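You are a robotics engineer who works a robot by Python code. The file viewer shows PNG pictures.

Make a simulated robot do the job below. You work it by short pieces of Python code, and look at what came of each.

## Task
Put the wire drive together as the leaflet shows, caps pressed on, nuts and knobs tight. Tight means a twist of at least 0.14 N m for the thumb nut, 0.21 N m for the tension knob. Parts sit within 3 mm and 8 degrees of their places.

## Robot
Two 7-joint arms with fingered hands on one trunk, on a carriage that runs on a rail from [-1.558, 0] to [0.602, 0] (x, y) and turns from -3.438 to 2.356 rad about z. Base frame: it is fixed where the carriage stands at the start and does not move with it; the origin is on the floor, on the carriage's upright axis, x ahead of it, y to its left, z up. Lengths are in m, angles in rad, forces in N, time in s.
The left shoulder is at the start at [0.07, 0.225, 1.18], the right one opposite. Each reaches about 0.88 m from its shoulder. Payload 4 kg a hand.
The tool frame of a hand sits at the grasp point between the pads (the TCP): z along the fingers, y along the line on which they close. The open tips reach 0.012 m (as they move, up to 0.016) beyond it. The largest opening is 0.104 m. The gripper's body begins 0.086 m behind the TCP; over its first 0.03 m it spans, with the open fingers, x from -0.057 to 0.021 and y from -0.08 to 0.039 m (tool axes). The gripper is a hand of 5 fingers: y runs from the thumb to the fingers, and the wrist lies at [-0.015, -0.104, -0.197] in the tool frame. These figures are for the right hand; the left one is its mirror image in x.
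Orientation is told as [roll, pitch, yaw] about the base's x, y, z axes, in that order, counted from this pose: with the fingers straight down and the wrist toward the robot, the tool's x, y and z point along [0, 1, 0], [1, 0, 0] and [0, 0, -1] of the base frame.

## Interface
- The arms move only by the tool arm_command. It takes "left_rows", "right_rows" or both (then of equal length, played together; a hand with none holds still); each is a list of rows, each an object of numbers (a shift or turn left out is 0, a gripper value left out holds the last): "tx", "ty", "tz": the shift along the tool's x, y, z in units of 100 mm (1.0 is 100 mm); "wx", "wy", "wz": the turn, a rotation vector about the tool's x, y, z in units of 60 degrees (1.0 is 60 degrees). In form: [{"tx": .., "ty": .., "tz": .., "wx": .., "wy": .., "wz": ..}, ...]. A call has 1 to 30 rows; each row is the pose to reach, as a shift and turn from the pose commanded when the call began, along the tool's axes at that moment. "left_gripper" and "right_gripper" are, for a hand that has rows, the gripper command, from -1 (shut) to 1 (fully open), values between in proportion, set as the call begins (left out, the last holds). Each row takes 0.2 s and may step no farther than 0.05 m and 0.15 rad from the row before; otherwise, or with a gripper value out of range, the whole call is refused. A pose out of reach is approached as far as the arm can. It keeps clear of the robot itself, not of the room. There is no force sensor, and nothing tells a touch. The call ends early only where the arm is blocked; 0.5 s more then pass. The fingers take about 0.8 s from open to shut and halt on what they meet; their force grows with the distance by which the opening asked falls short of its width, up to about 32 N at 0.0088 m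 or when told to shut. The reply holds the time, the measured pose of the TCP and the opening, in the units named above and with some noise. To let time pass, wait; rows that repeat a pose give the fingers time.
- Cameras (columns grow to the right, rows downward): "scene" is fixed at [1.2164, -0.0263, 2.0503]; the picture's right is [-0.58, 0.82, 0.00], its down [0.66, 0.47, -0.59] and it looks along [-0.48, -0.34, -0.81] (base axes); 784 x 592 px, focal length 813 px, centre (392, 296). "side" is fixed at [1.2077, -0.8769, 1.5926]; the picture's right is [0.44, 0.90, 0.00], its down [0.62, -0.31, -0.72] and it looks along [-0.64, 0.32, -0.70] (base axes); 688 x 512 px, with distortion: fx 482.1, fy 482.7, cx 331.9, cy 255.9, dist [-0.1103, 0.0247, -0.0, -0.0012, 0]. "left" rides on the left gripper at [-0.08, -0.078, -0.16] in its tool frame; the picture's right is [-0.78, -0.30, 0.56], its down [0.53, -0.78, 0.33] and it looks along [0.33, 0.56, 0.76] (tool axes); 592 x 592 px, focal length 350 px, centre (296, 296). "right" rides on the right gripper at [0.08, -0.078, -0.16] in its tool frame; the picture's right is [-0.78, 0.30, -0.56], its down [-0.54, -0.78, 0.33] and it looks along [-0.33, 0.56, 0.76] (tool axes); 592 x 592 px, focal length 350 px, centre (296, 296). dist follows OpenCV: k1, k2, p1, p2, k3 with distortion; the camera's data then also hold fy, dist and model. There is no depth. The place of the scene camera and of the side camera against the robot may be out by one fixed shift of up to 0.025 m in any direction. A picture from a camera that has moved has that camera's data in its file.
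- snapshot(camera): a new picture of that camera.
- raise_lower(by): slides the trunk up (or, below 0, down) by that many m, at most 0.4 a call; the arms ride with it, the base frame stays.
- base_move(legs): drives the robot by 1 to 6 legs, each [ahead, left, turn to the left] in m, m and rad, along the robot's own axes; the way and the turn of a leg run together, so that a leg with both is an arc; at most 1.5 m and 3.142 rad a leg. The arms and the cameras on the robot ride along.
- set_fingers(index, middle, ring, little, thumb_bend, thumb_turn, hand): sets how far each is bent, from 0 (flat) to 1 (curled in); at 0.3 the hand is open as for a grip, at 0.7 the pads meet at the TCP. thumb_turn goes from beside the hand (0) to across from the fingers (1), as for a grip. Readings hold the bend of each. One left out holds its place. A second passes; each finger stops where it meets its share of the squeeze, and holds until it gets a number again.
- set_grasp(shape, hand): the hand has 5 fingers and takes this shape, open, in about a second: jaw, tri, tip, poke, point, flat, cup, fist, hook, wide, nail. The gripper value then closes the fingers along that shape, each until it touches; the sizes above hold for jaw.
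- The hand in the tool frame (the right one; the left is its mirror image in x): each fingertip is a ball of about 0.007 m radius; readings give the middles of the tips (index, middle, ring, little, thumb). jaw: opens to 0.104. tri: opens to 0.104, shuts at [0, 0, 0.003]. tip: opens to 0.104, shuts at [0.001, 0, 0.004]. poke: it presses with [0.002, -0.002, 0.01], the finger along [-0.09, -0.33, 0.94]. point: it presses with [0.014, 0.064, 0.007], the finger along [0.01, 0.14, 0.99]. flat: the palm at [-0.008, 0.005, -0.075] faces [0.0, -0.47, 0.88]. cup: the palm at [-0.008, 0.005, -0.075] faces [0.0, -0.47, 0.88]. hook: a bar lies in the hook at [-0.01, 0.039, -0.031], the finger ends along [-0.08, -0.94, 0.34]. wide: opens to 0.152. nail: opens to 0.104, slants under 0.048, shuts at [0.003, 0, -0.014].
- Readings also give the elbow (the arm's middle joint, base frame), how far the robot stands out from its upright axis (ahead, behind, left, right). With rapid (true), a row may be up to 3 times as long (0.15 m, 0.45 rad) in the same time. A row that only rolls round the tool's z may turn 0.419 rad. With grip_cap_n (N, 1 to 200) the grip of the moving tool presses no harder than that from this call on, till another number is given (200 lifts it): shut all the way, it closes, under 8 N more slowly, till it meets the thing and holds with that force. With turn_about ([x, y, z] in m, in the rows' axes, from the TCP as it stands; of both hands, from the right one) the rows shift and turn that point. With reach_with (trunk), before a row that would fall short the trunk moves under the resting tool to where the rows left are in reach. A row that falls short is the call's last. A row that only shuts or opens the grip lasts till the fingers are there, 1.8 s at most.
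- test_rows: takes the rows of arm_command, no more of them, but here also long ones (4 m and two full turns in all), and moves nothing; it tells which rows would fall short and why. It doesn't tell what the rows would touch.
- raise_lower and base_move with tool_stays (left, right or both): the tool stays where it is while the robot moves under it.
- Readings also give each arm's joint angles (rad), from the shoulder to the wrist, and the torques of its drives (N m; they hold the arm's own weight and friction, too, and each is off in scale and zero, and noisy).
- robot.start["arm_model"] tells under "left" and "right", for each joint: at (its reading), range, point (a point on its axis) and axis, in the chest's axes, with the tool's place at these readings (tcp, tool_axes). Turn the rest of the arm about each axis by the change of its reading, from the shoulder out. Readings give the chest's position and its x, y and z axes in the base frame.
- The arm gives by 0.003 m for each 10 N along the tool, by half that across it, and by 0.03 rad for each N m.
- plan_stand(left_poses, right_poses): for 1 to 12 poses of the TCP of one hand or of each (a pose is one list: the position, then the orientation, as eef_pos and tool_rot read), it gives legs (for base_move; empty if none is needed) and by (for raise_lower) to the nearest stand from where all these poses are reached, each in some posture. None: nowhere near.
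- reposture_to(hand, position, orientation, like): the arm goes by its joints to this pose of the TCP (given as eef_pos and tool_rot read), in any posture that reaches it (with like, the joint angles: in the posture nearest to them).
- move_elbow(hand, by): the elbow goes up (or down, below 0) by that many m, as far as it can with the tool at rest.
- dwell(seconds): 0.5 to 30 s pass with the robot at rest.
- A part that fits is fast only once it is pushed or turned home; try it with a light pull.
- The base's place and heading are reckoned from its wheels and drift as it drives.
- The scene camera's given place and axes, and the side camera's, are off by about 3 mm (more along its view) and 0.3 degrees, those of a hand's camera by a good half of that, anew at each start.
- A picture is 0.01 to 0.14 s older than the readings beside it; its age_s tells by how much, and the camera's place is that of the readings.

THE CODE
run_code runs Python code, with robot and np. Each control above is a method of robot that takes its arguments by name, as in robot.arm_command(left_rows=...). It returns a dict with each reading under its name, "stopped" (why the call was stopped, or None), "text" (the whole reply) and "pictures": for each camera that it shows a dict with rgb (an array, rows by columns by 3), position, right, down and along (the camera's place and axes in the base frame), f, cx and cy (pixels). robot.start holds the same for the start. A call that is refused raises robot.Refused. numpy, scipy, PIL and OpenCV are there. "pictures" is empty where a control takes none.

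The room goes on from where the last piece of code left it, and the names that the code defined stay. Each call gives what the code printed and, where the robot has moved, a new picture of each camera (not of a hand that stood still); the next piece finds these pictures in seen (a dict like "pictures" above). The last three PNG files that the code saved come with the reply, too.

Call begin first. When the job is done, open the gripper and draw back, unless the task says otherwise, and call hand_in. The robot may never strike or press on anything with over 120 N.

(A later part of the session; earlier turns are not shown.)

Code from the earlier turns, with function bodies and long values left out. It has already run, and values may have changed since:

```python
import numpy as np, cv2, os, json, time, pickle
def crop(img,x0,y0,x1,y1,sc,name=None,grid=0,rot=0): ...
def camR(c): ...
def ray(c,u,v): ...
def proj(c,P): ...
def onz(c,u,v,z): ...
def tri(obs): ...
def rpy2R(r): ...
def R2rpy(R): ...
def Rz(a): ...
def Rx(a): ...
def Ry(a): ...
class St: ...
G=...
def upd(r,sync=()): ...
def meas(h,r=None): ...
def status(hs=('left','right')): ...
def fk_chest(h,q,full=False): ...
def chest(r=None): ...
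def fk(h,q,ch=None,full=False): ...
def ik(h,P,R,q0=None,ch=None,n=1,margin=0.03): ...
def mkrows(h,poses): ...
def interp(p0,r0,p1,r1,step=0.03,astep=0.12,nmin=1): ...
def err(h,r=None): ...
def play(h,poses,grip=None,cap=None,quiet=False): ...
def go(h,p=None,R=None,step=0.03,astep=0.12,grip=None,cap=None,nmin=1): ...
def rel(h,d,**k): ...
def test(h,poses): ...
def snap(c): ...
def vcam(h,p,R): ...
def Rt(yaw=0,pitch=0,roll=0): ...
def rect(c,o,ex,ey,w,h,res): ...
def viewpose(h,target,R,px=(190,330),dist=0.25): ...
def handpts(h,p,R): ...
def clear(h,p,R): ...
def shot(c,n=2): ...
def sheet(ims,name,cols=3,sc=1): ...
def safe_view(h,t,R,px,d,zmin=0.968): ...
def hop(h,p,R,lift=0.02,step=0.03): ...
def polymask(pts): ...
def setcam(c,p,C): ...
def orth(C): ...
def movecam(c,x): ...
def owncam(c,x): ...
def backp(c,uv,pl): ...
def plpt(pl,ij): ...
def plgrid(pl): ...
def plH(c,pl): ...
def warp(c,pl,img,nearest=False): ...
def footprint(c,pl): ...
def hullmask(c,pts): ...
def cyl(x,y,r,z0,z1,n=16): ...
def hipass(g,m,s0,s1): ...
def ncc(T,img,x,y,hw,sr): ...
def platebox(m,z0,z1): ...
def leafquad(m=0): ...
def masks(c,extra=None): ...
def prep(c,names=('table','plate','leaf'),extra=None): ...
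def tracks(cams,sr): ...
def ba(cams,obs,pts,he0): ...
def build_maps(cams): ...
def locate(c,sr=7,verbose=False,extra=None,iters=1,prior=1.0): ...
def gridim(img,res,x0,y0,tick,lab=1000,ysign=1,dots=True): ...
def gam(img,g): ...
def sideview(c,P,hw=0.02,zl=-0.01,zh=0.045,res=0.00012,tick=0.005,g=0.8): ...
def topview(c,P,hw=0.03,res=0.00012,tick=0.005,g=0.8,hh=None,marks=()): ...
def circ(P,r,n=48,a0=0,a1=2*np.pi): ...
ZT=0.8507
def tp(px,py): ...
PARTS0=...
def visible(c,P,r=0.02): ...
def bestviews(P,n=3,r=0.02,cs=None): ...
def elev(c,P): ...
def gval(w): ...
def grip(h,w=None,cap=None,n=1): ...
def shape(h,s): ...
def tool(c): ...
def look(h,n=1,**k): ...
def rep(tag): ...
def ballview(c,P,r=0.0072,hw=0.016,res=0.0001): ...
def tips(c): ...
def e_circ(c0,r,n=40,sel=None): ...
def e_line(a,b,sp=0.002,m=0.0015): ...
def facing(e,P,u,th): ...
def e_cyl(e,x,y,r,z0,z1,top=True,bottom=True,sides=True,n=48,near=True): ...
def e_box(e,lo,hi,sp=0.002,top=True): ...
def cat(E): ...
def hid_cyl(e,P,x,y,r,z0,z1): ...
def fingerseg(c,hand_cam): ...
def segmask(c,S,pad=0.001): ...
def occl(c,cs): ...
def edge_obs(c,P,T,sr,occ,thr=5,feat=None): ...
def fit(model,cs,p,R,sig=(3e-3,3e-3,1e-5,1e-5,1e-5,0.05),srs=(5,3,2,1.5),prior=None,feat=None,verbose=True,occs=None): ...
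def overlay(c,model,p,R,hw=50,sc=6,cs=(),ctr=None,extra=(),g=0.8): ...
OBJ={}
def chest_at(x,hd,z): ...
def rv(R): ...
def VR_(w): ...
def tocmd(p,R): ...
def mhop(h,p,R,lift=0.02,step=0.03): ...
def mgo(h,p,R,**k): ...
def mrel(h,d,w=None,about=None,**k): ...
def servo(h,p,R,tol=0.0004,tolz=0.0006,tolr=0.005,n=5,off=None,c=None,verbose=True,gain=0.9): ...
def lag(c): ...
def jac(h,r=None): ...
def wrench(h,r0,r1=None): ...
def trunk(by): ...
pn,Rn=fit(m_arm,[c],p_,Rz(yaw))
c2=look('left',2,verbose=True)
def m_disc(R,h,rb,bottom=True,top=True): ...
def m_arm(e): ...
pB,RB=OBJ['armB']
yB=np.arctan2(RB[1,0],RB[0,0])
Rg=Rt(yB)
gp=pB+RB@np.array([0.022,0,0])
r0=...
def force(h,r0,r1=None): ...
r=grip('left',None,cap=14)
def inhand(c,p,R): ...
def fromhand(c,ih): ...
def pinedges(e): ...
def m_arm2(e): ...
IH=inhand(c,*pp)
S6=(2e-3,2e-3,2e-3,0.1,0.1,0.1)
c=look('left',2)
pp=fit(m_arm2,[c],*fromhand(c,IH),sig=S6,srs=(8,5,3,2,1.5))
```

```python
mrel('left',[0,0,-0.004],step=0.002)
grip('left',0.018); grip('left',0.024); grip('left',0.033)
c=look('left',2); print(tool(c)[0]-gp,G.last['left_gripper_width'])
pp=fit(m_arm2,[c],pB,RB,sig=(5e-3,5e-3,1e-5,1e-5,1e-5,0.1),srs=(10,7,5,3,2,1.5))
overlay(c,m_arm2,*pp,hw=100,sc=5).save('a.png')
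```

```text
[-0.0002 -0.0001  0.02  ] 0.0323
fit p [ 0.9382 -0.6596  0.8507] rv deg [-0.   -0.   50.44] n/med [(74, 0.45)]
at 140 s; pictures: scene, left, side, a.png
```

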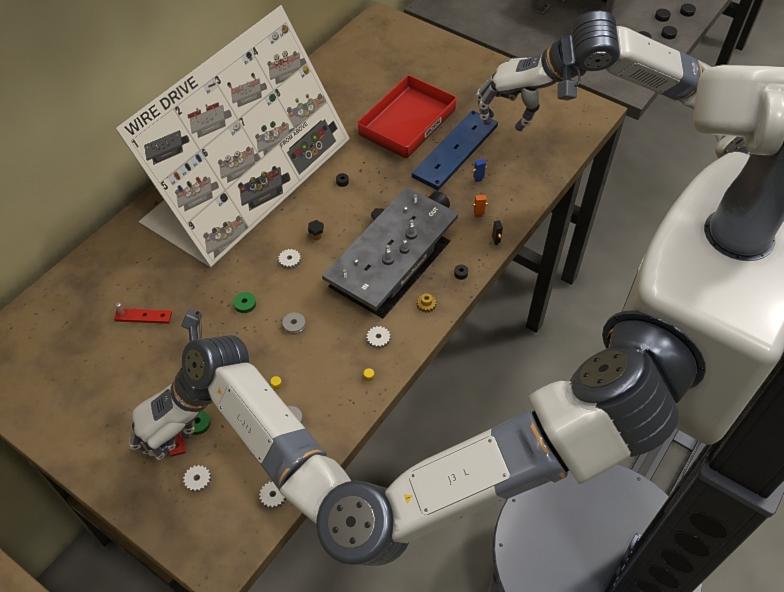

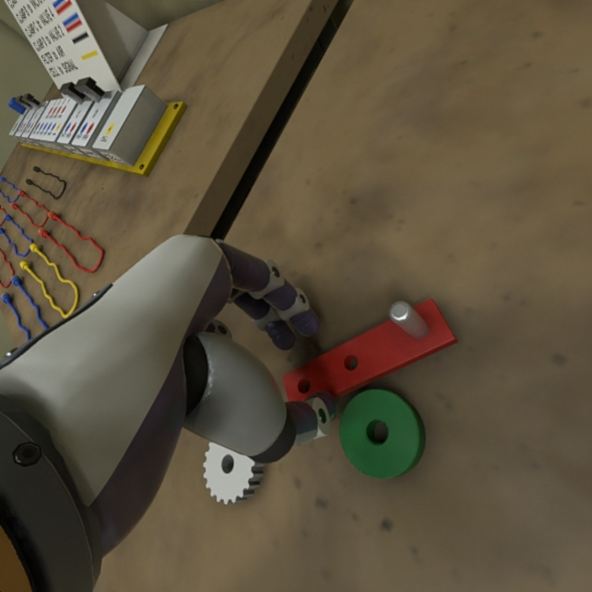

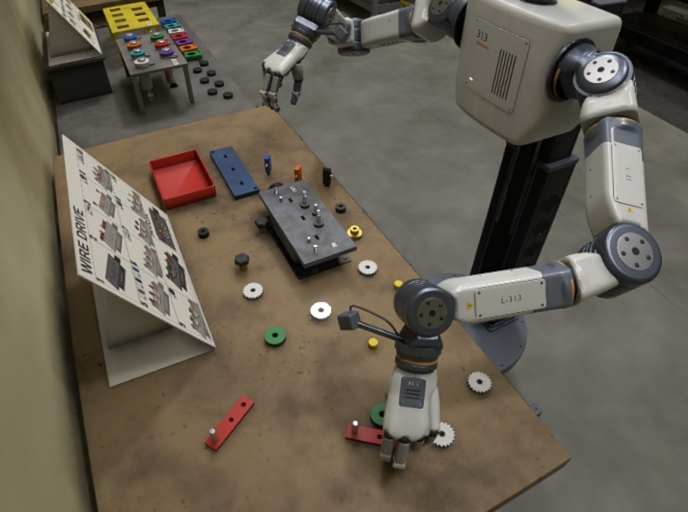

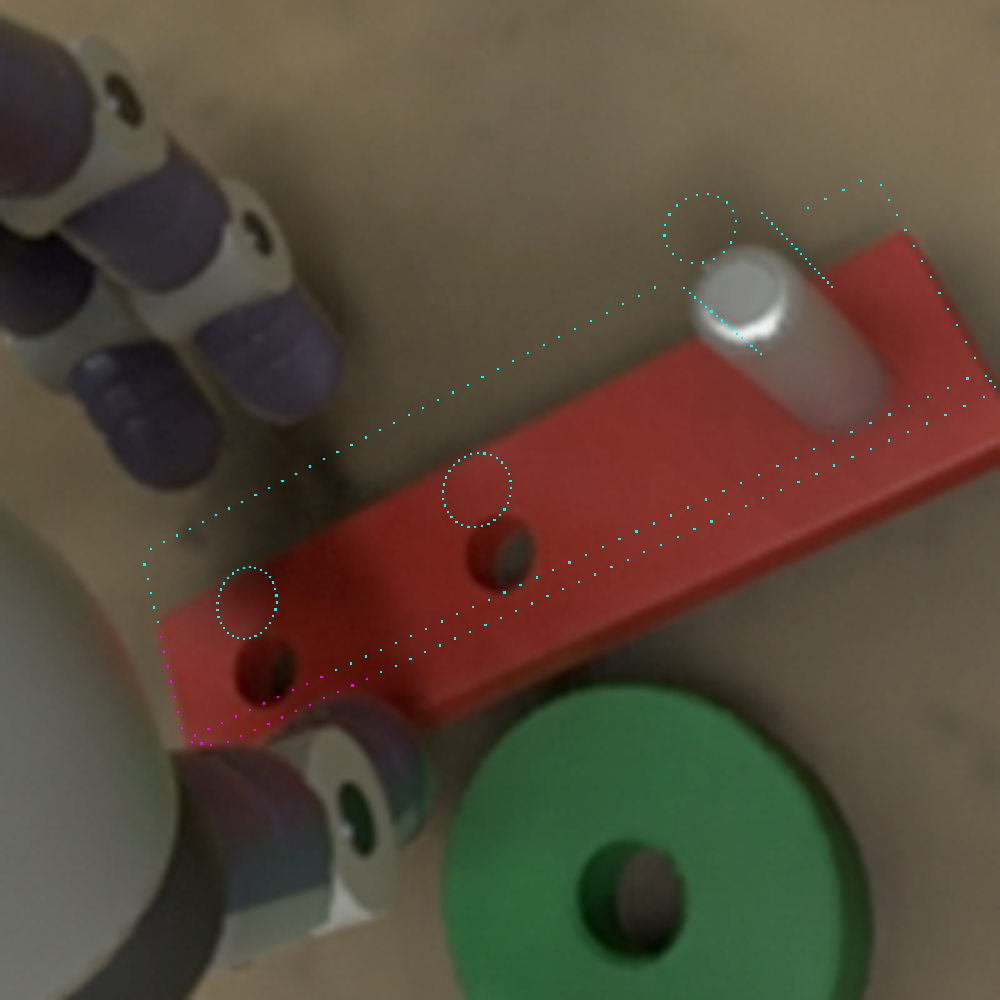

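```python
def relocate(model,cs,p,R,span=0.012,step=0.003,yaws=(0,),sig=(3e-3,3e-3,1e-5,1e-5,1e-5,0.05),feat=None):
    "coarse search by edge strength, then the fit"
    best=[]; data=[]
    for c in cs:
        g=cv2.GaussianBlur(c['rgb'].astype(np.float32),(0,0),1.5)
        if feat: g=feat(g)
        gx=np.stack([cv2.Sobel(g[...,k],cv2.CV_32F,1,0) for k in range(g.shape[2])],-1); gy=np.stack([cv2.Sobel(g[...,k],cv2.CV_32F,0,1) for k in range(g.shape[2])],-1)
        oc=occl(c,cs); gx[oc]=0; gy[oc]=0; data.append((c,gx,gy))
    for ya in yaws:
        Rn=Rz(ya)@R; M=[]
        for c,gx,gy in data:
            P,T=model(Rn.T@(c['position']-p)); P=p+P@Rn.T; t=proj(c,P+T@Rn.T*1e-4)-proj(c,P); t/=np.linalg.norm(t,axis=1,keepdims=True)+1e-12; M.append((P,t))
        for dx in np.arange(-span,span+1e-6,step/2):
            for dy in np.arange(-span,span+1e-6,step/2):
                s=0
                for (c,gx,gy),(P,t) in zip(data,M):
                    i=np.clip(np.round(proj(c,P+[dx,dy,0])).astype(int),0,591)
                    s+=np.sqrt(np.linalg.norm(-t[:,1:2]*gx[i[:,1],i[:,0]]+t[:,0:1]*gy[i[:,1],i[:,0]],axis=1)).mean()
                best.append((s,dx,dy,ya))
    s,dx,dy,ya=max(best)
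    return fit(model,cs,p+np.array([dx,dy,0]),Rz(ya)@R,sig=sig,feat=feat)
mrel('left',[0,0,0.05],step=0.012); c=look('left')
OBJ['armB']=relocate(m_arm2,[c],pB,RB,yaws=np.radians([-6,-3,0,3])); pB,RB=OBJ['armB']; yB=np.arctan2(RB[1,0],RB[0,0])
shape('left','tip'); grip('left',0.026)
gp=pB+RB@np.array([-0.0398,0,0]); Rg=Rt(yB-np.pi/2); print(gp,test('left',[(gp+[0,0,0.07],Rg),(gp+[0,0,0.02],Rg)]))
mgo('left',gp+[0,0,0.075],Rg,step=0.015)
c=servo('left',gp+[0,0,0.060],Rg,tol=0.0007,tolz=0.002,tolr=0.012,n=3)
pp=fit(m_arm2,[c],pB,RB); overlay(c,m_arm2,*pp,hw=100,sc=5).save('a.png'); print(G.last['left_fingertips'])
```

```text
fit p [ 0.9318 -0.6549  0.8507] rv deg [-0.   -0.   51.43] n/med [(270, 0.17)]
[ 0.907  -0.686   0.8507] every row is in reach
left fingertips at the last pose, as now bent (base frame): [[0.896, -0.701, 0.867], [0.918, -0.688, 0.918], [0.932, -0.696, 0.927], [0.942, -0.702, 0.933], [0.922, -0.669, 0.868]]
servo left it 2 err mm [0.57 0.34 0.46] mrad [-2.2 -4.2  3. ]
fit p [ 0.9317 -0.6551  0.8507] rv deg [-0.   -0.   51.38] n/med [(272, 0.22)]
[[-0.0004, 0.0197, 0.0041], [0.0092, -0.0039, -0.0467], [0.0245, -0.007, -0.0547], [0.0365, -0.0085, -0.0621], [-0.0006, -0.0215, 0.0031]]
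at 149 s; pictures: scene, left, side, a.png
```

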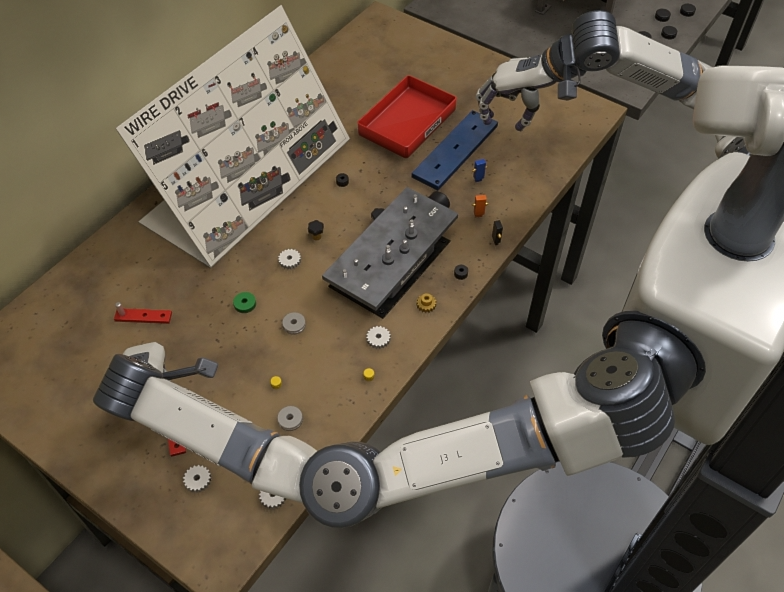

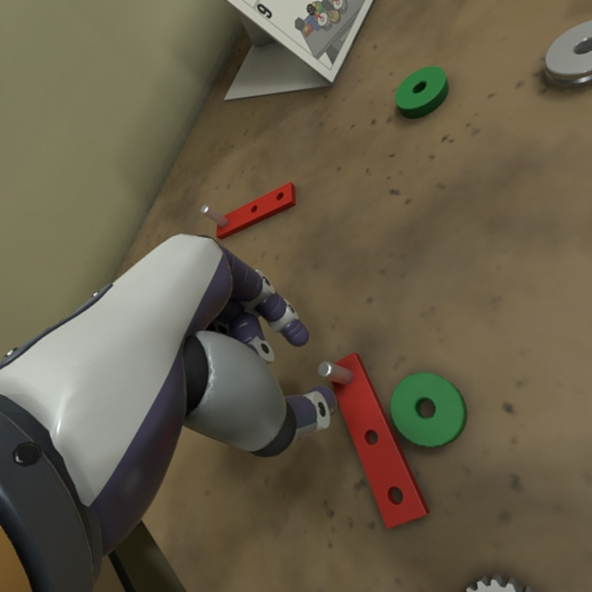

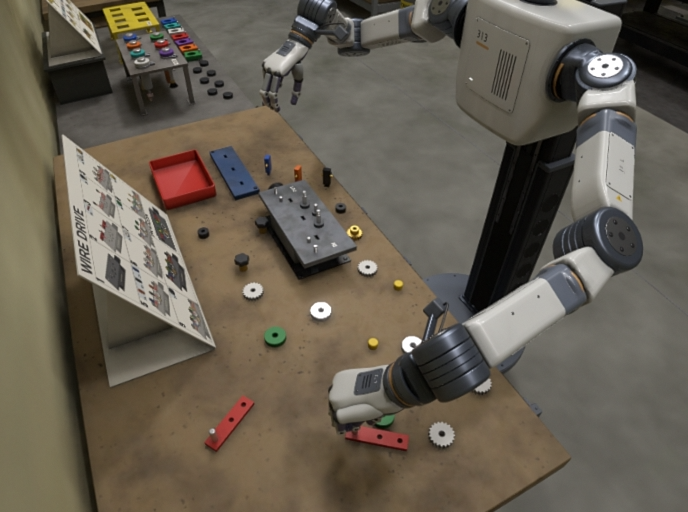

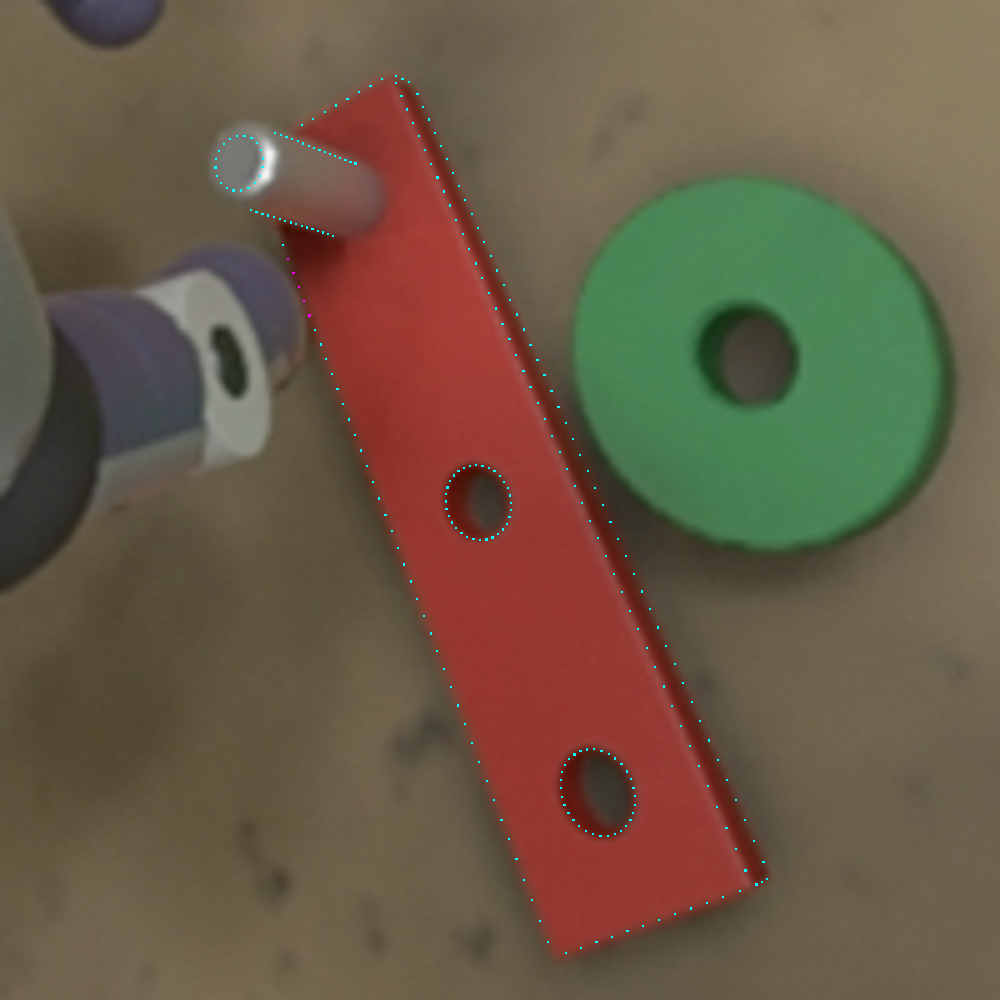

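```python
OFF=np.array([-0.0004,0,0])
mrel('left',[0,0,-0.033],step=0.008)
c=servo('left',gp+[0,0,0.0215],Rg,tol=0.0004,tolz=0.0007,tolr=0.012,n=4,off=OFF)
grip('left',None,cap=14); c=look('left'); print(G.last['left_gripper_width'],G.last['left_fingertips'])
pp=fit(m_arm2,[c],pB,RB,sig=S6); IH=inhand(c,*pp); print(IH)
ims=[overlay(c,m_arm2,*pp,hw=100,sc=4)]
mrel('left',[0,0,0.010],step=0.004); c=look('left',2)
pp=fit(m_arm2,[c],*fromhand(c,IH),sig=S6,srs=(8,5,3,2,1.5)); print(inhand(c,*pp),G.last['left_gripper_width'],G.last['left_fingertips'])
ims+=[overlay(c,m_arm2,*pp,hw=100,sc=4)]; sheet(ims,'a.png')
```

```text
servo left it 4 err mm [-0.77  0.32  0.2 ] mrad [-2.2 -3.5  2.7]
0.0074 [[-0.0014, 0.0058, 0.0028], [0.0088, -0.0039, -0.053], [0.0244, -0.0066, -0.0598], [0.036, -0.0083, -0.0659], [0.0063, -0.0098, 0.0013]]
fit p [ 0.9303 -0.6536  0.8498] rv deg [-4.06  1.62 55.83] n/med [(30, 0.46)]
(array([-0.0016, -0.0402,  0.0217]), array([[-0.074 , -0.9949, -0.0692],
       [-0.9968,  0.0758, -0.0236],
       [ 0.0287,  0.0672, -0.9973]]))
fit p [ 0.9308 -0.6549  0.8617] rv deg [-9.11  0.6  58.45] n/med [(25, 0.81)]
(array([-0.0005, -0.0399,  0.0214]), array([[-0.12  , -0.9808, -0.1537],
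       [-0.9927,  0.1202,  0.0078],
       [ 0.0108,  0.1535, -0.9881]])) 0.0 [[-0.0011, 0.002, 0.0039], [0.0091, -0.0039, -0.0487], [0.0254, -0.0068, -0.057], [0.0364, -0.0087, -0.0626], [0.0021, -0.0083, 0.0023]]
at 156 s; pictures: scene, left, side, a.png
```

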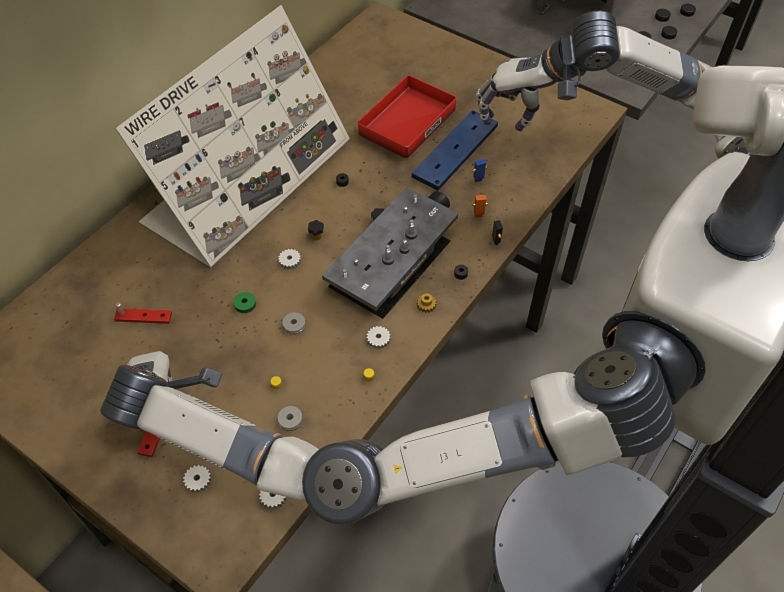

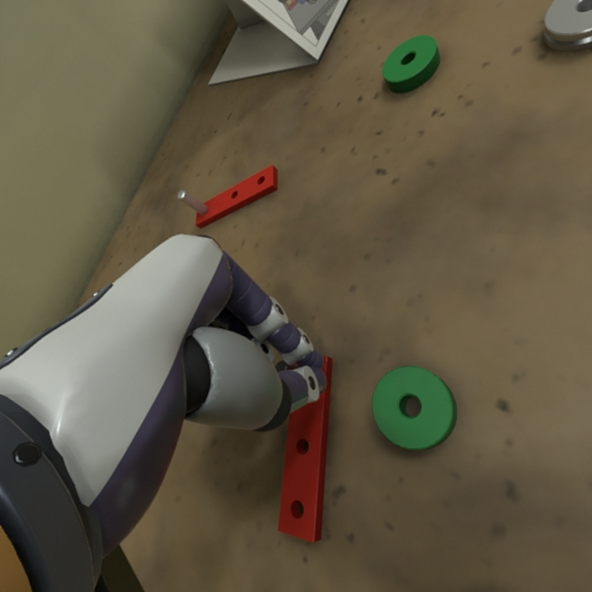

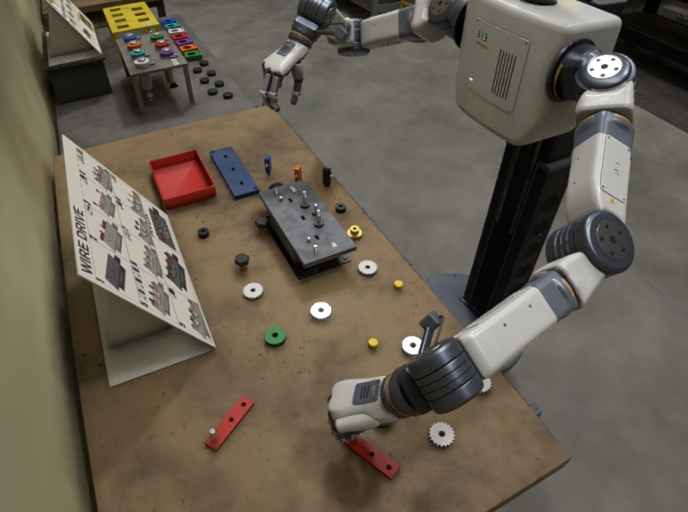

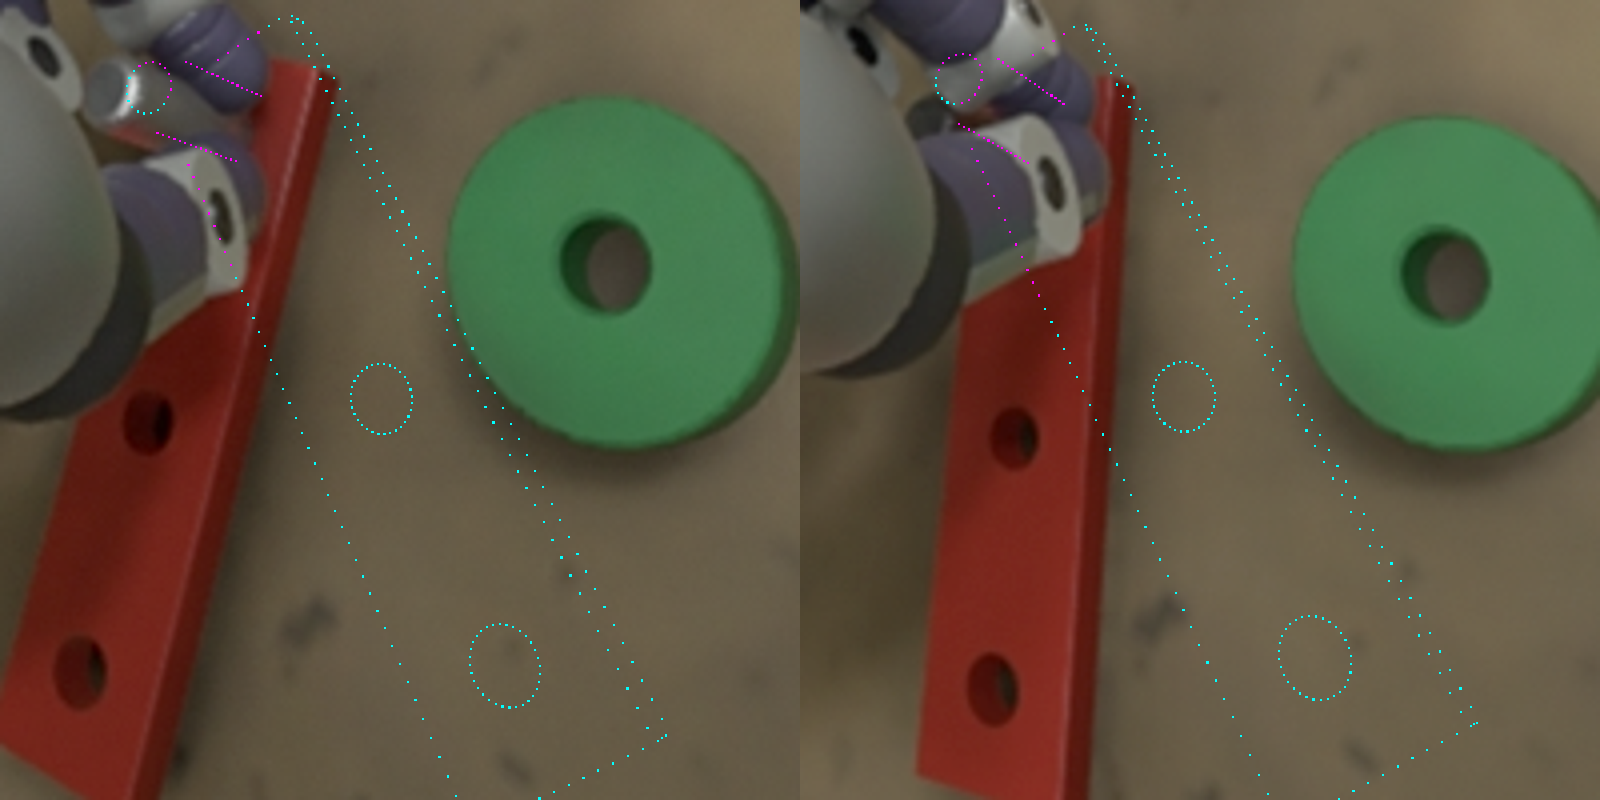

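```python
mrel('left',[0,0,0.045],step=0.008)
c=look('left',2)
def arm_from_px(c,piv,end,z=ZT):
    A=onz(c,*piv,z+0.007);B=onz(c,*end,z+0.007); d=B-A; print('hole distance',np.linalg.norm(d)); return A-[0,0,0.007],Rz(np.arctan2(d[1],d[0]))
cprev=locate(dict(seen['left'],cam='left',rd=c['rd']))
p_,R_=arm_from_px(cprev,(303,446),(297,509))
OBJ['armB']=relocate(m_arm2,[c],p_,R_,span=0.006,yaws=np.radians([-3,0,3])); pB,RB=OBJ['armB']; yB=np.arctan2(RB[1,0],RB[0,0])
print('roll in the arm frame',RB.T@(OBJ['greenA'][0]-pB),'gear',RB.T@(PARTS0['gearB']-pB))
overlay(c,m_arm2,pB,RB,hw=100,sc=5).save('a.png')
shape('left','nail'); grip('left',0.034); print(G.last['left_fingertips'],G.last['left_gripper_width'])
```

```text
hole distance 0.032211506861016245
fit p [ 0.9509 -0.68    0.8507] rv deg [-0.   -0.   23.66] n/med [(266, 0.2)]
roll in the arm frame [-0.0267  0.0636 -0.    ] gear [ 0.0678  0.0948 -0.    ]
[[-0.0013, 0.0237, -0.0141], [0.0088, -0.0046, -0.0462], [0.0247, -0.007, -0.0547], [0.0359, -0.0078, -0.0621], [-0.0025, -0.0238, -0.0141]] 0.0343
at 161 s; pictures: scene, left, side, a.png
```

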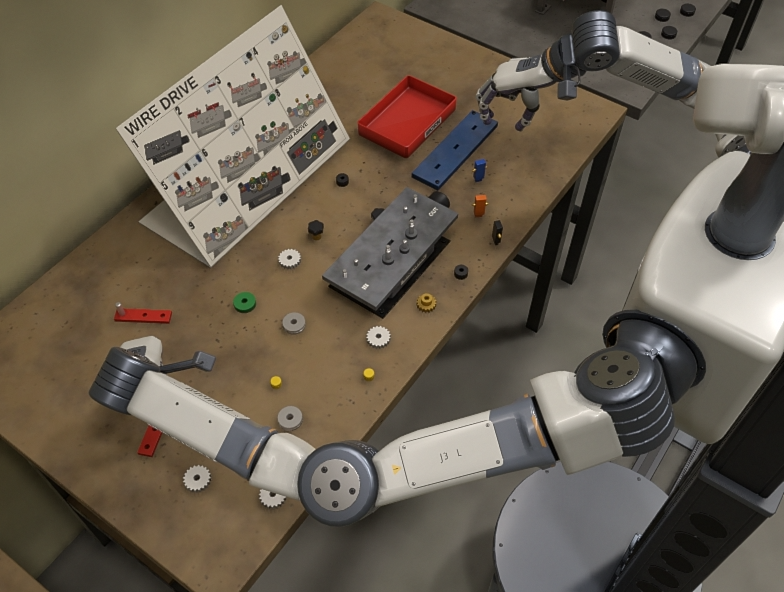

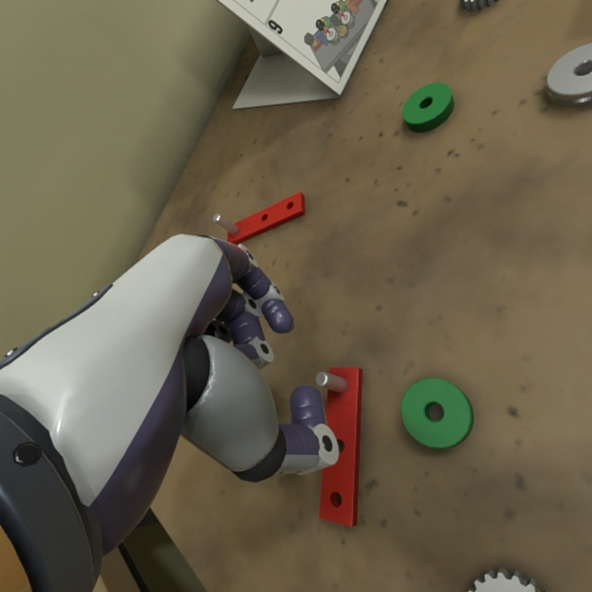

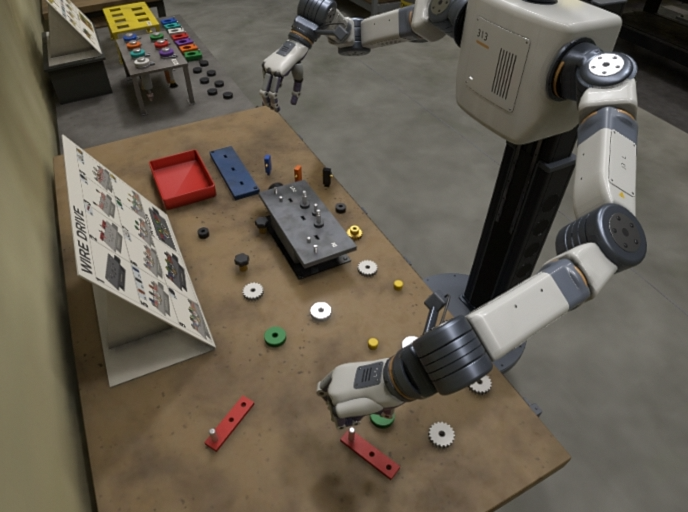

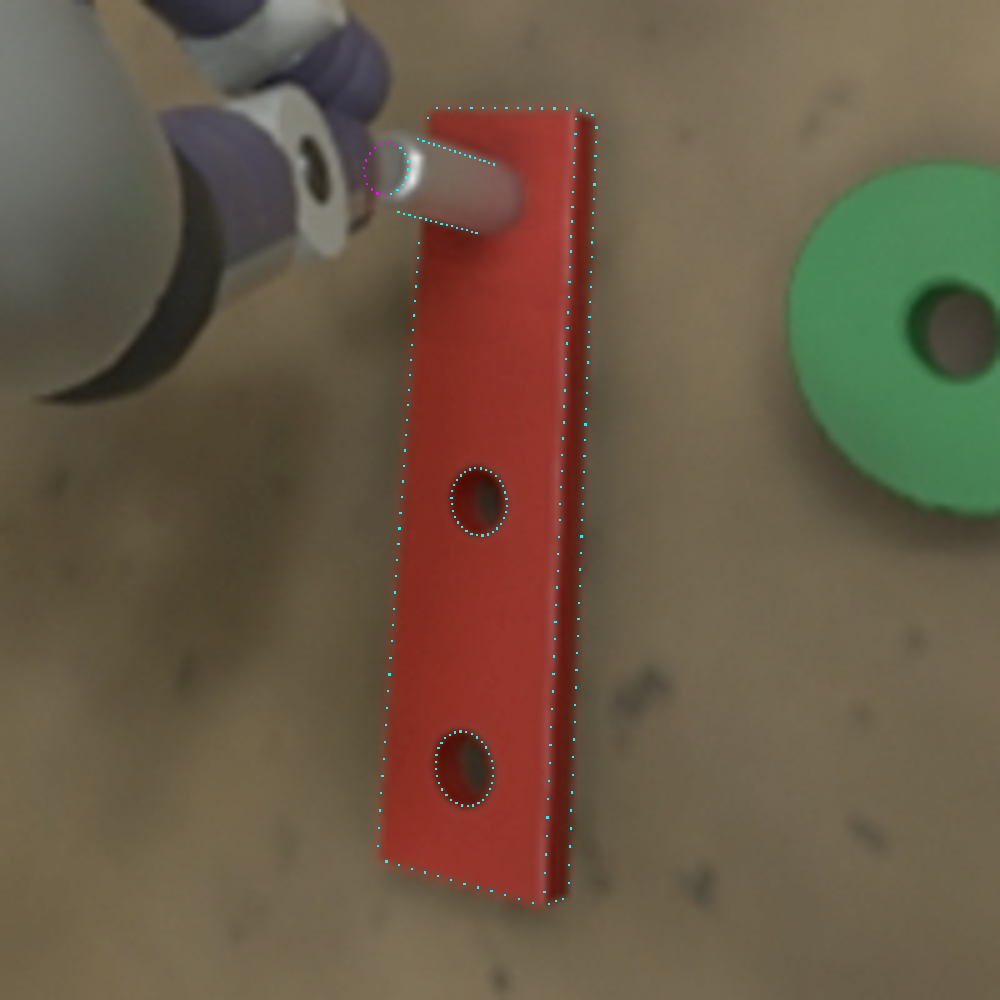

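```python
Rg=Rt(yB); gp=pB+RB@np.array([0.002,0,0]); OFF=np.array([-0.002,0,0])
mgo('left',gp+[0,0,0.06],Rg,step=0.015)
mgo('left',gp+[0,0,0.015],Rg,step=0.01)
c=servo('left',gp+[0,0,0.010],Rg,tol=0.0007,tolz=0.001,tolr=0.012,n=3,off=OFF)
pp=fit(m_arm2,[c],pB,RB); ims=[overlay(c,m_arm2,*pp,hw=100,sc=4)]
def touch_down(h,zt,c,step=0.0015,maxn=8,verbose=True,lim=0.0016):
    "step down until the hand lags behind the command; zt: lowest tool height allowed"
    r0=G.last; l0=lag(c)[0][2]
    for k in range(maxn):
        mrel(h,[0,0,-step]); c=look(h); z=tool(c)[0][2]; dl=lag(c)[0][2]-l0
        if verbose: print('  z %.2f lag %.2f'%((z-ZT)*1000,dl),force(h,r0).round(1))
        if dl>lim*1000 or z<zt: break
    return c
if np.linalg.norm(pp[0]-pB)<0.002:
    mrel('left',[0,0,-0.012],step=0.004); c=look('left')
    c=touch_down('left',ZT-0.0075,c,step=0.0012)
    ims+=[overlay(c,m_arm2,*pp,hw=100,sc=4)]
sheet(ims,'a.png')
```

```text
servo left it 1 err mm [-0.4  -0.37 -0.18] mrad [ 1.6 -4.8  0.9]
fit p [ 0.951  -0.6799  0.8507] rv deg [-0.   -0.   23.71] n/med [(195, 0.19)]
  z -3.30 lag 0.03 [ 0.5 -1.3 -2.6]
  z -4.52 lag 0.01 [ 0.7 -0.5 -2. ]
  z -5.78 lag -0.06 [ 0.1 -0.2 -1.4]
  z -6.69 lag 0.24 [ 0.3  0.9 -2.7]
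  z -6.17 lag 1.96 [ 0.3 -0.2 -5.3]
at 169 s; pictures: scene, left, side, a.png
```

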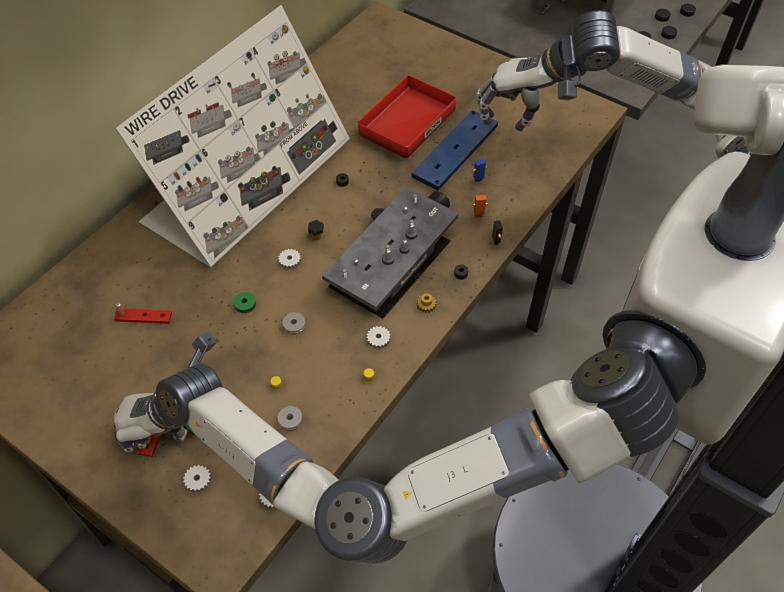

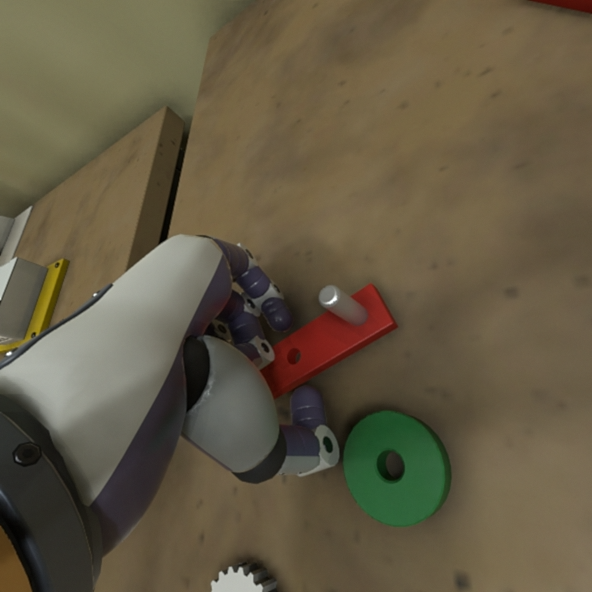

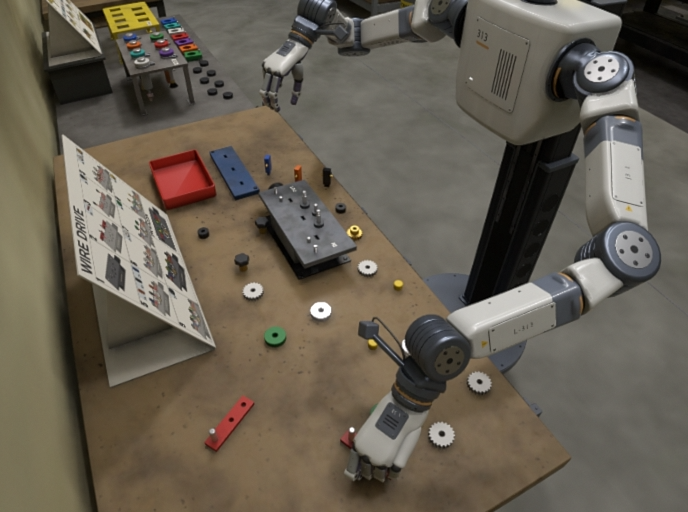

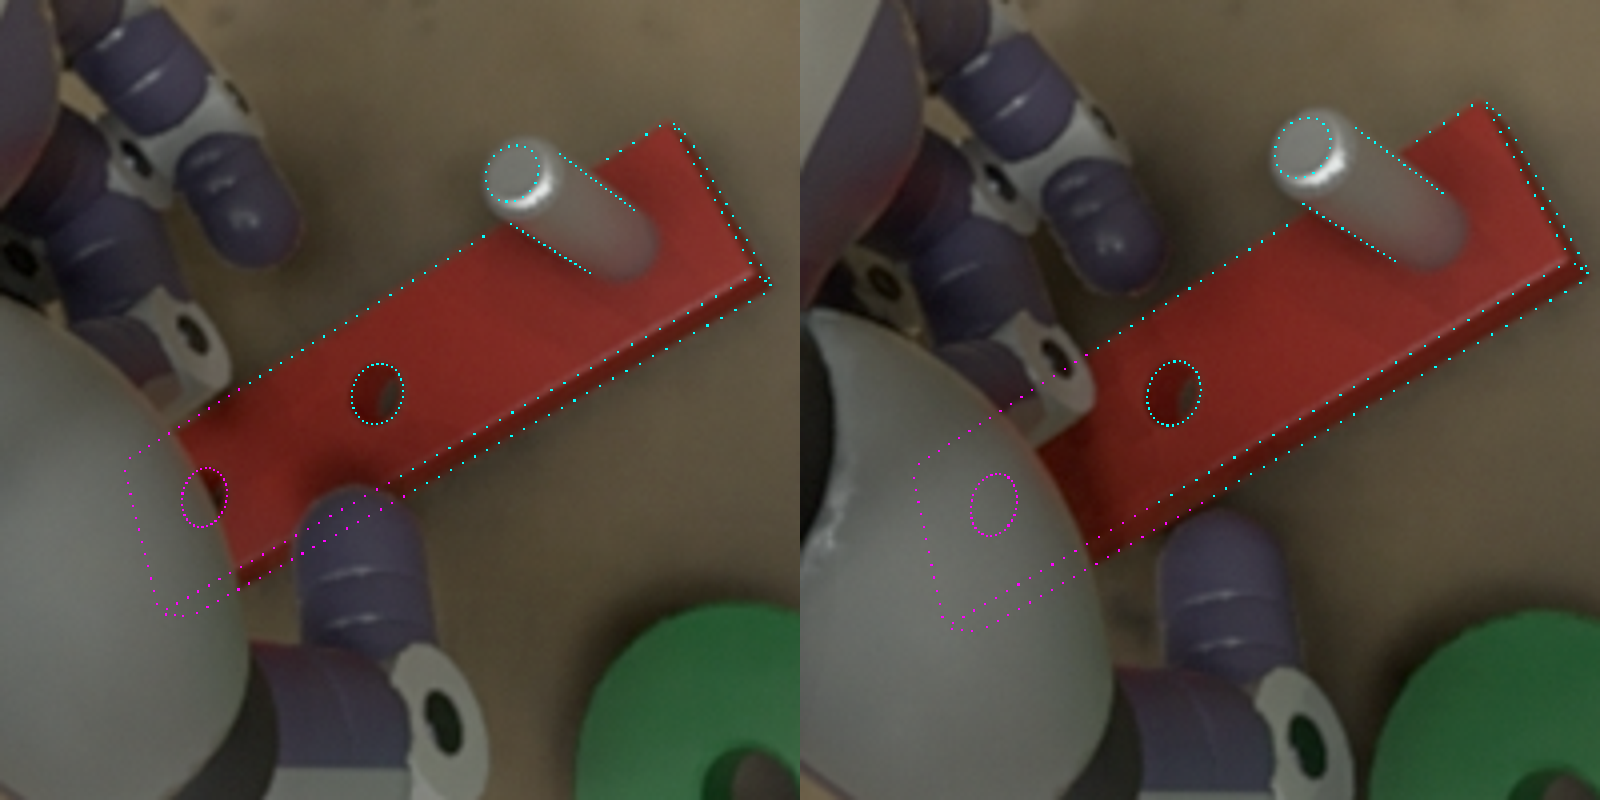

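```python
grip('left',None,cap=5); c=look('left'); print(G.last['left_gripper_width'],G.last['left_fingertips'],(tool(c)[0]-gp)*1000)
pp=fit(m_arm2,[c],pB,RB,sig=S6); IH=inhand(c,*pp); print(IH)
ims=[overlay(c,m_arm2,*pp,hw=100,sc=4)]
mrel('left',[0,0,0.008],step=0.004); c=look('left',2)
pp=fit(m_arm2,[c],*fromhand(c,IH),sig=S6,srs=(8,5,3,2,1.5)); print(inhand(c,*pp),G.last['left_gripper_width'],G.last['left_fingertips'])
ims+=[overlay(c,m_arm2,*pp,hw=100,sc=4)]; sheet(ims,'a.png')
```

```text
0.0216 [[-0.0031, 0.0169, -0.0147], [0.0077, -0.004, -0.0484], [0.0245, -0.0064, -0.0567], [0.036, -0.0079, -0.064], [-0.0022, -0.0198, -0.0164]] [ 0.8134  0.9326 -7.2624]
fit p [ 0.9503 -0.6784  0.8512] rv deg [-0.3  -0.75 23.31] n/med [(171, 0.12)]
(array([-0.0029, -0.0012, -0.0077]), array([[ 0.9999,  0.0079, -0.0082],
       [ 0.0079, -1.    , -0.0036],
       [-0.0083,  0.0036, -1.    ]]))
fit p [ 0.9514 -0.679   0.8562] rv deg [ 0.62 -4.81 23.56] n/med [(175, 0.15)]
(array([-0.0026, -0.0005, -0.007 ]), array([[ 0.9969,  0.0021, -0.0784],
       [ 0.0029, -0.9999,  0.0104],
       [-0.0784, -0.0106, -0.9969]])) 0.0199 [[-0.0031, 0.0169, -0.0147], [0.0075, -0.0025, -0.0555], [0.0256, -0.0061, -0.0629], [0.0367, -0.0065, -0.0685], [-0.0023, -0.0191, -0.0149]]
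at 171 s; pictures: scene, left, side, a.png
```

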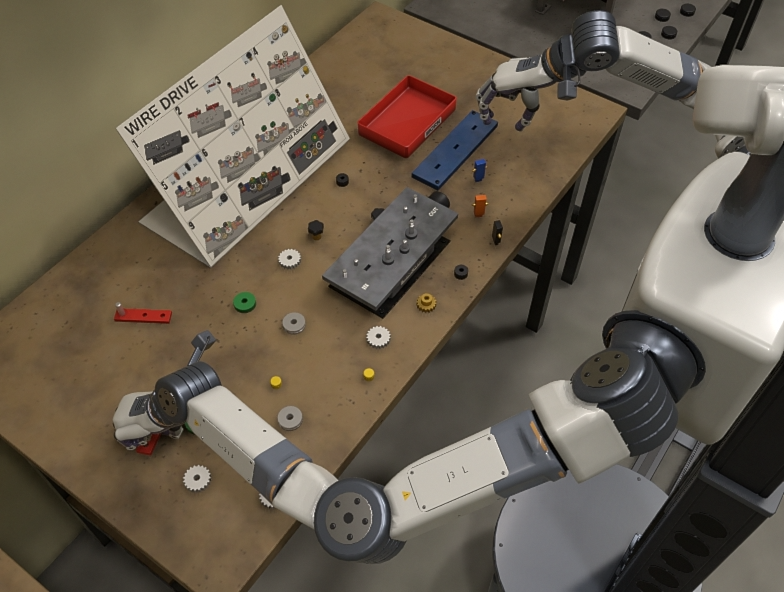

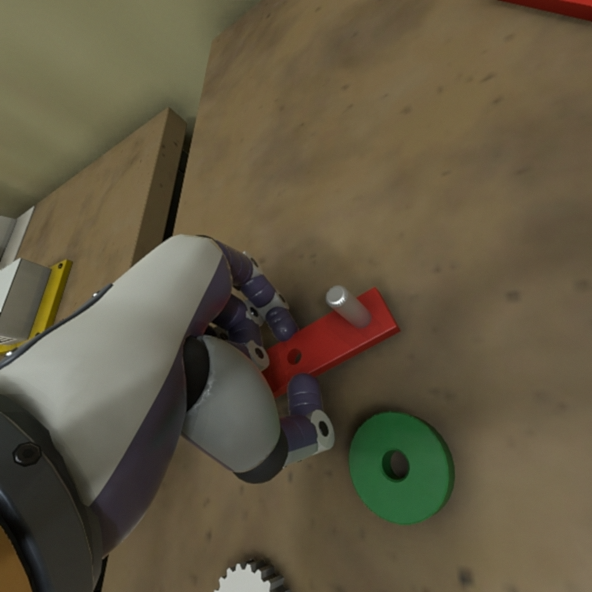

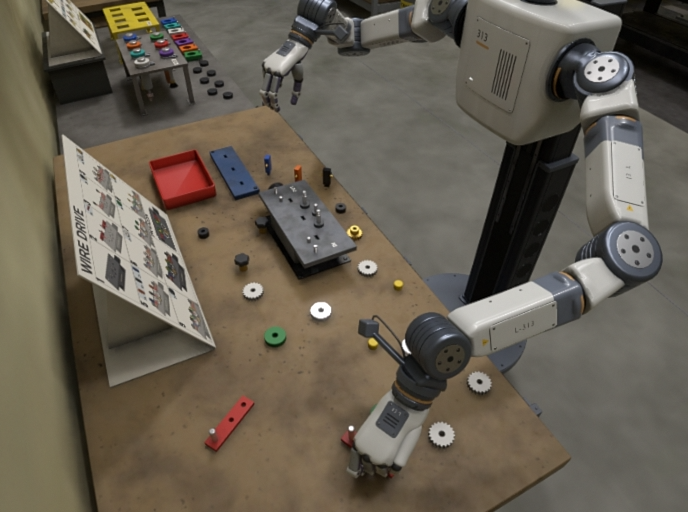

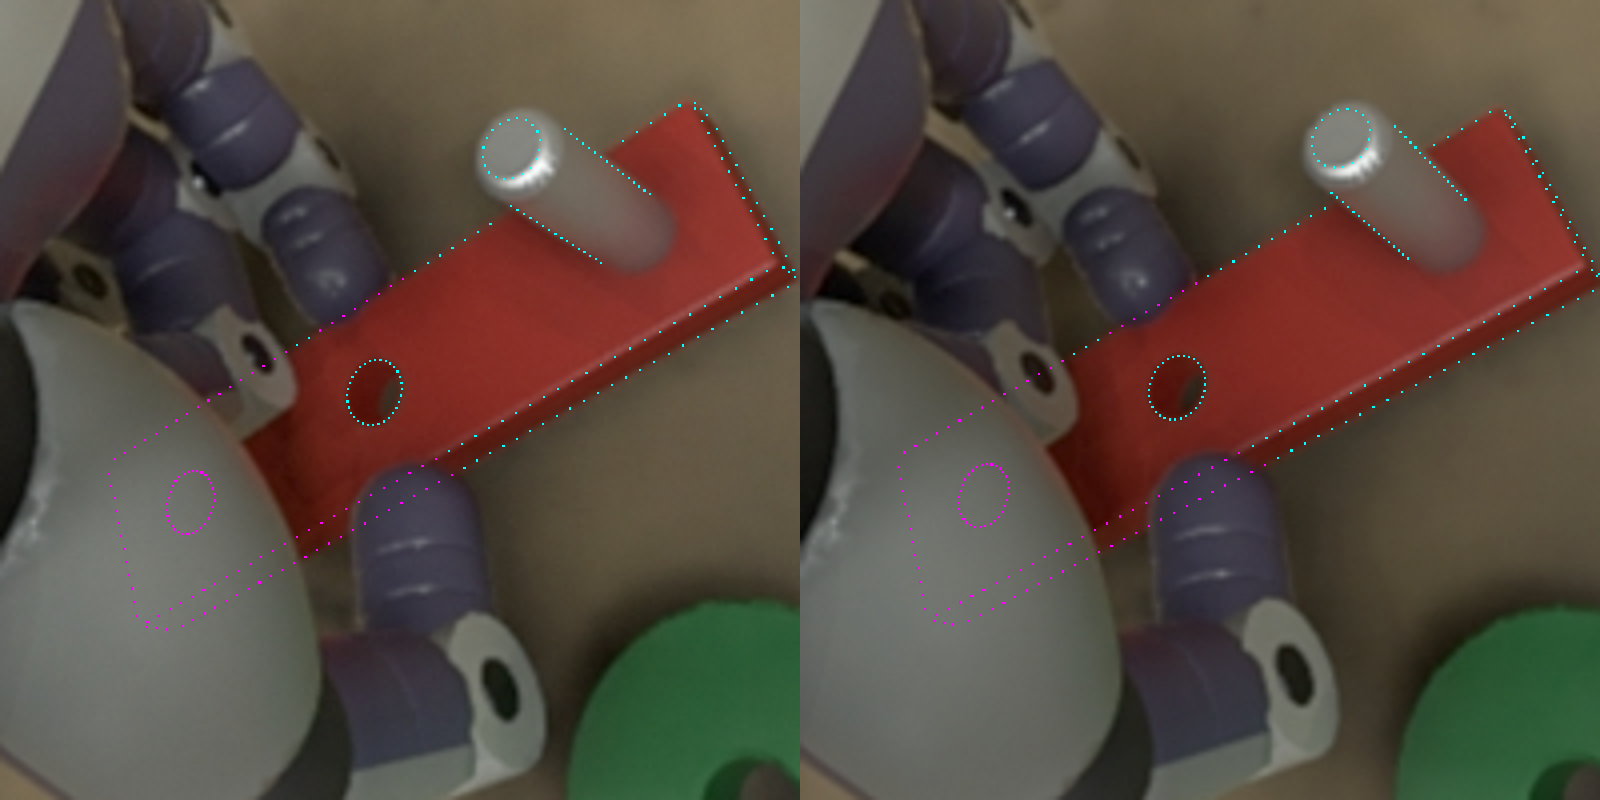

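```python
mrel('left',RB@np.array([0.008,-0.016,0]),step=0.004)
mrel('left',[0,0,-0.006],step=0.003)
c=look('left'); print(tool(c)[0][2]-ZT)
grip('left',0.034); mrel('left',[0,0,0.006],step=0.003); c=look('left')
p_,R_=fromhand(c,IH); p_[2]=ZT
OBJ['armB']=relocate(m_arm2,[c],p_,Rz(np.arctan2(R_[1,0],R_[0,0])),span=0.006,yaws=np.radians([-6,-3,0,3,6])); pB,RB=OBJ['armB']; yB=np.arctan2(RB[1,0],RB[0,0])
print('roll in the arm frame',RB.T@(OBJ['greenA'][0]-pB))
def nail_pick(h,pB,RB,along,cap,flip=0):
    yB=np.arctan2(RB[1,0],RB[0,0]); Rg=Rt(yB+flip); gp=pB+RB@np.array([along,0,0]); OFF=np.array([-0.0026 if h=='left' else 0.0026,-0.0005,0])
    c=servo(h,gp+[0,0,0.001],Rg,tol=0.0006,tolz=0.001,tolr=0.012,n=4,off=OFF)
    mrel(h,[0,0,-0.004],step=0.004); c=look(h)
    c=touch_down(h,ZT-0.0078,c,step=0.0012,lim=0.0009)
    grip(h,None,cap=cap); c=look(h); print(G.last[h+'_gripper_width'],G.last[h+'_fingertips'][0::4],(tool(c)[0]-gp)*1000)
    pp=fit(m_arm2,[c],pB,RB,sig=S6); IH=inhand(c,*pp)
    ims=[overlay(c,m_arm2,*pp,hw=100,sc=4)]
    mrel(h,[0,0,0.010],step=0.004); c=look(h,2)
    pp=fit(m_arm2,[c],*fromhand(c,IH),sig=S6,srs=(8,5,3,2,1.5)); IH=inhand(c,*pp); print(IH[0],G.last[h+'_gripper_width'],G.last[h+'_fingertips'][0::4])
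    ims+=[overlay(c,m_arm2,*pp,hw=100,sc=4)]; sheet(ims,'a.png'); return IH
if G.fitq[0][0]>100: IH=nail_pick('left',pB,RB,-0.011,7)
```

```text
-0.005795315902975218
fit p [ 0.9642 -0.6917  0.8507] rv deg [-0.   -0.   23.55] n/med [(192, 0.21)]
roll in the arm frame [-0.0344  0.0796 -0.    ]
servo left it 4 err mm [-0.36 -0.14 -0.56] mrad [ 1.8 -4.9  2.2]
  z -4.56 lag 0.53 [ 0.4 -0.5 -0.4]
  z -5.74 lag 0.54 [0.5 0.4 0.3]
  z -6.19 lag 1.29 [ 0.7  1.5 -2.1]
0.0223 [[-0.003, 0.0176, -0.0139], [-0.0027, -0.0201, -0.0147]] [ 3.3103  1.1805 -6.6677]
fit p [ 0.9642 -0.6911  0.8511] rv deg [-0.21 -0.79 23.69] n/med [(136, 0.15)]
fit p [ 0.9638 -0.692   0.8601] rv deg [ 0.45 -1.28 24.55] n/med [(141, 0.18)]
[ 0.0072 -0.0011 -0.007 ] 0.019 [[-0.0032, 0.0152, -0.0141], [-0.0023, -0.0178, -0.0151]]
at 183 s; pictures: scene, left, side, a.png
```

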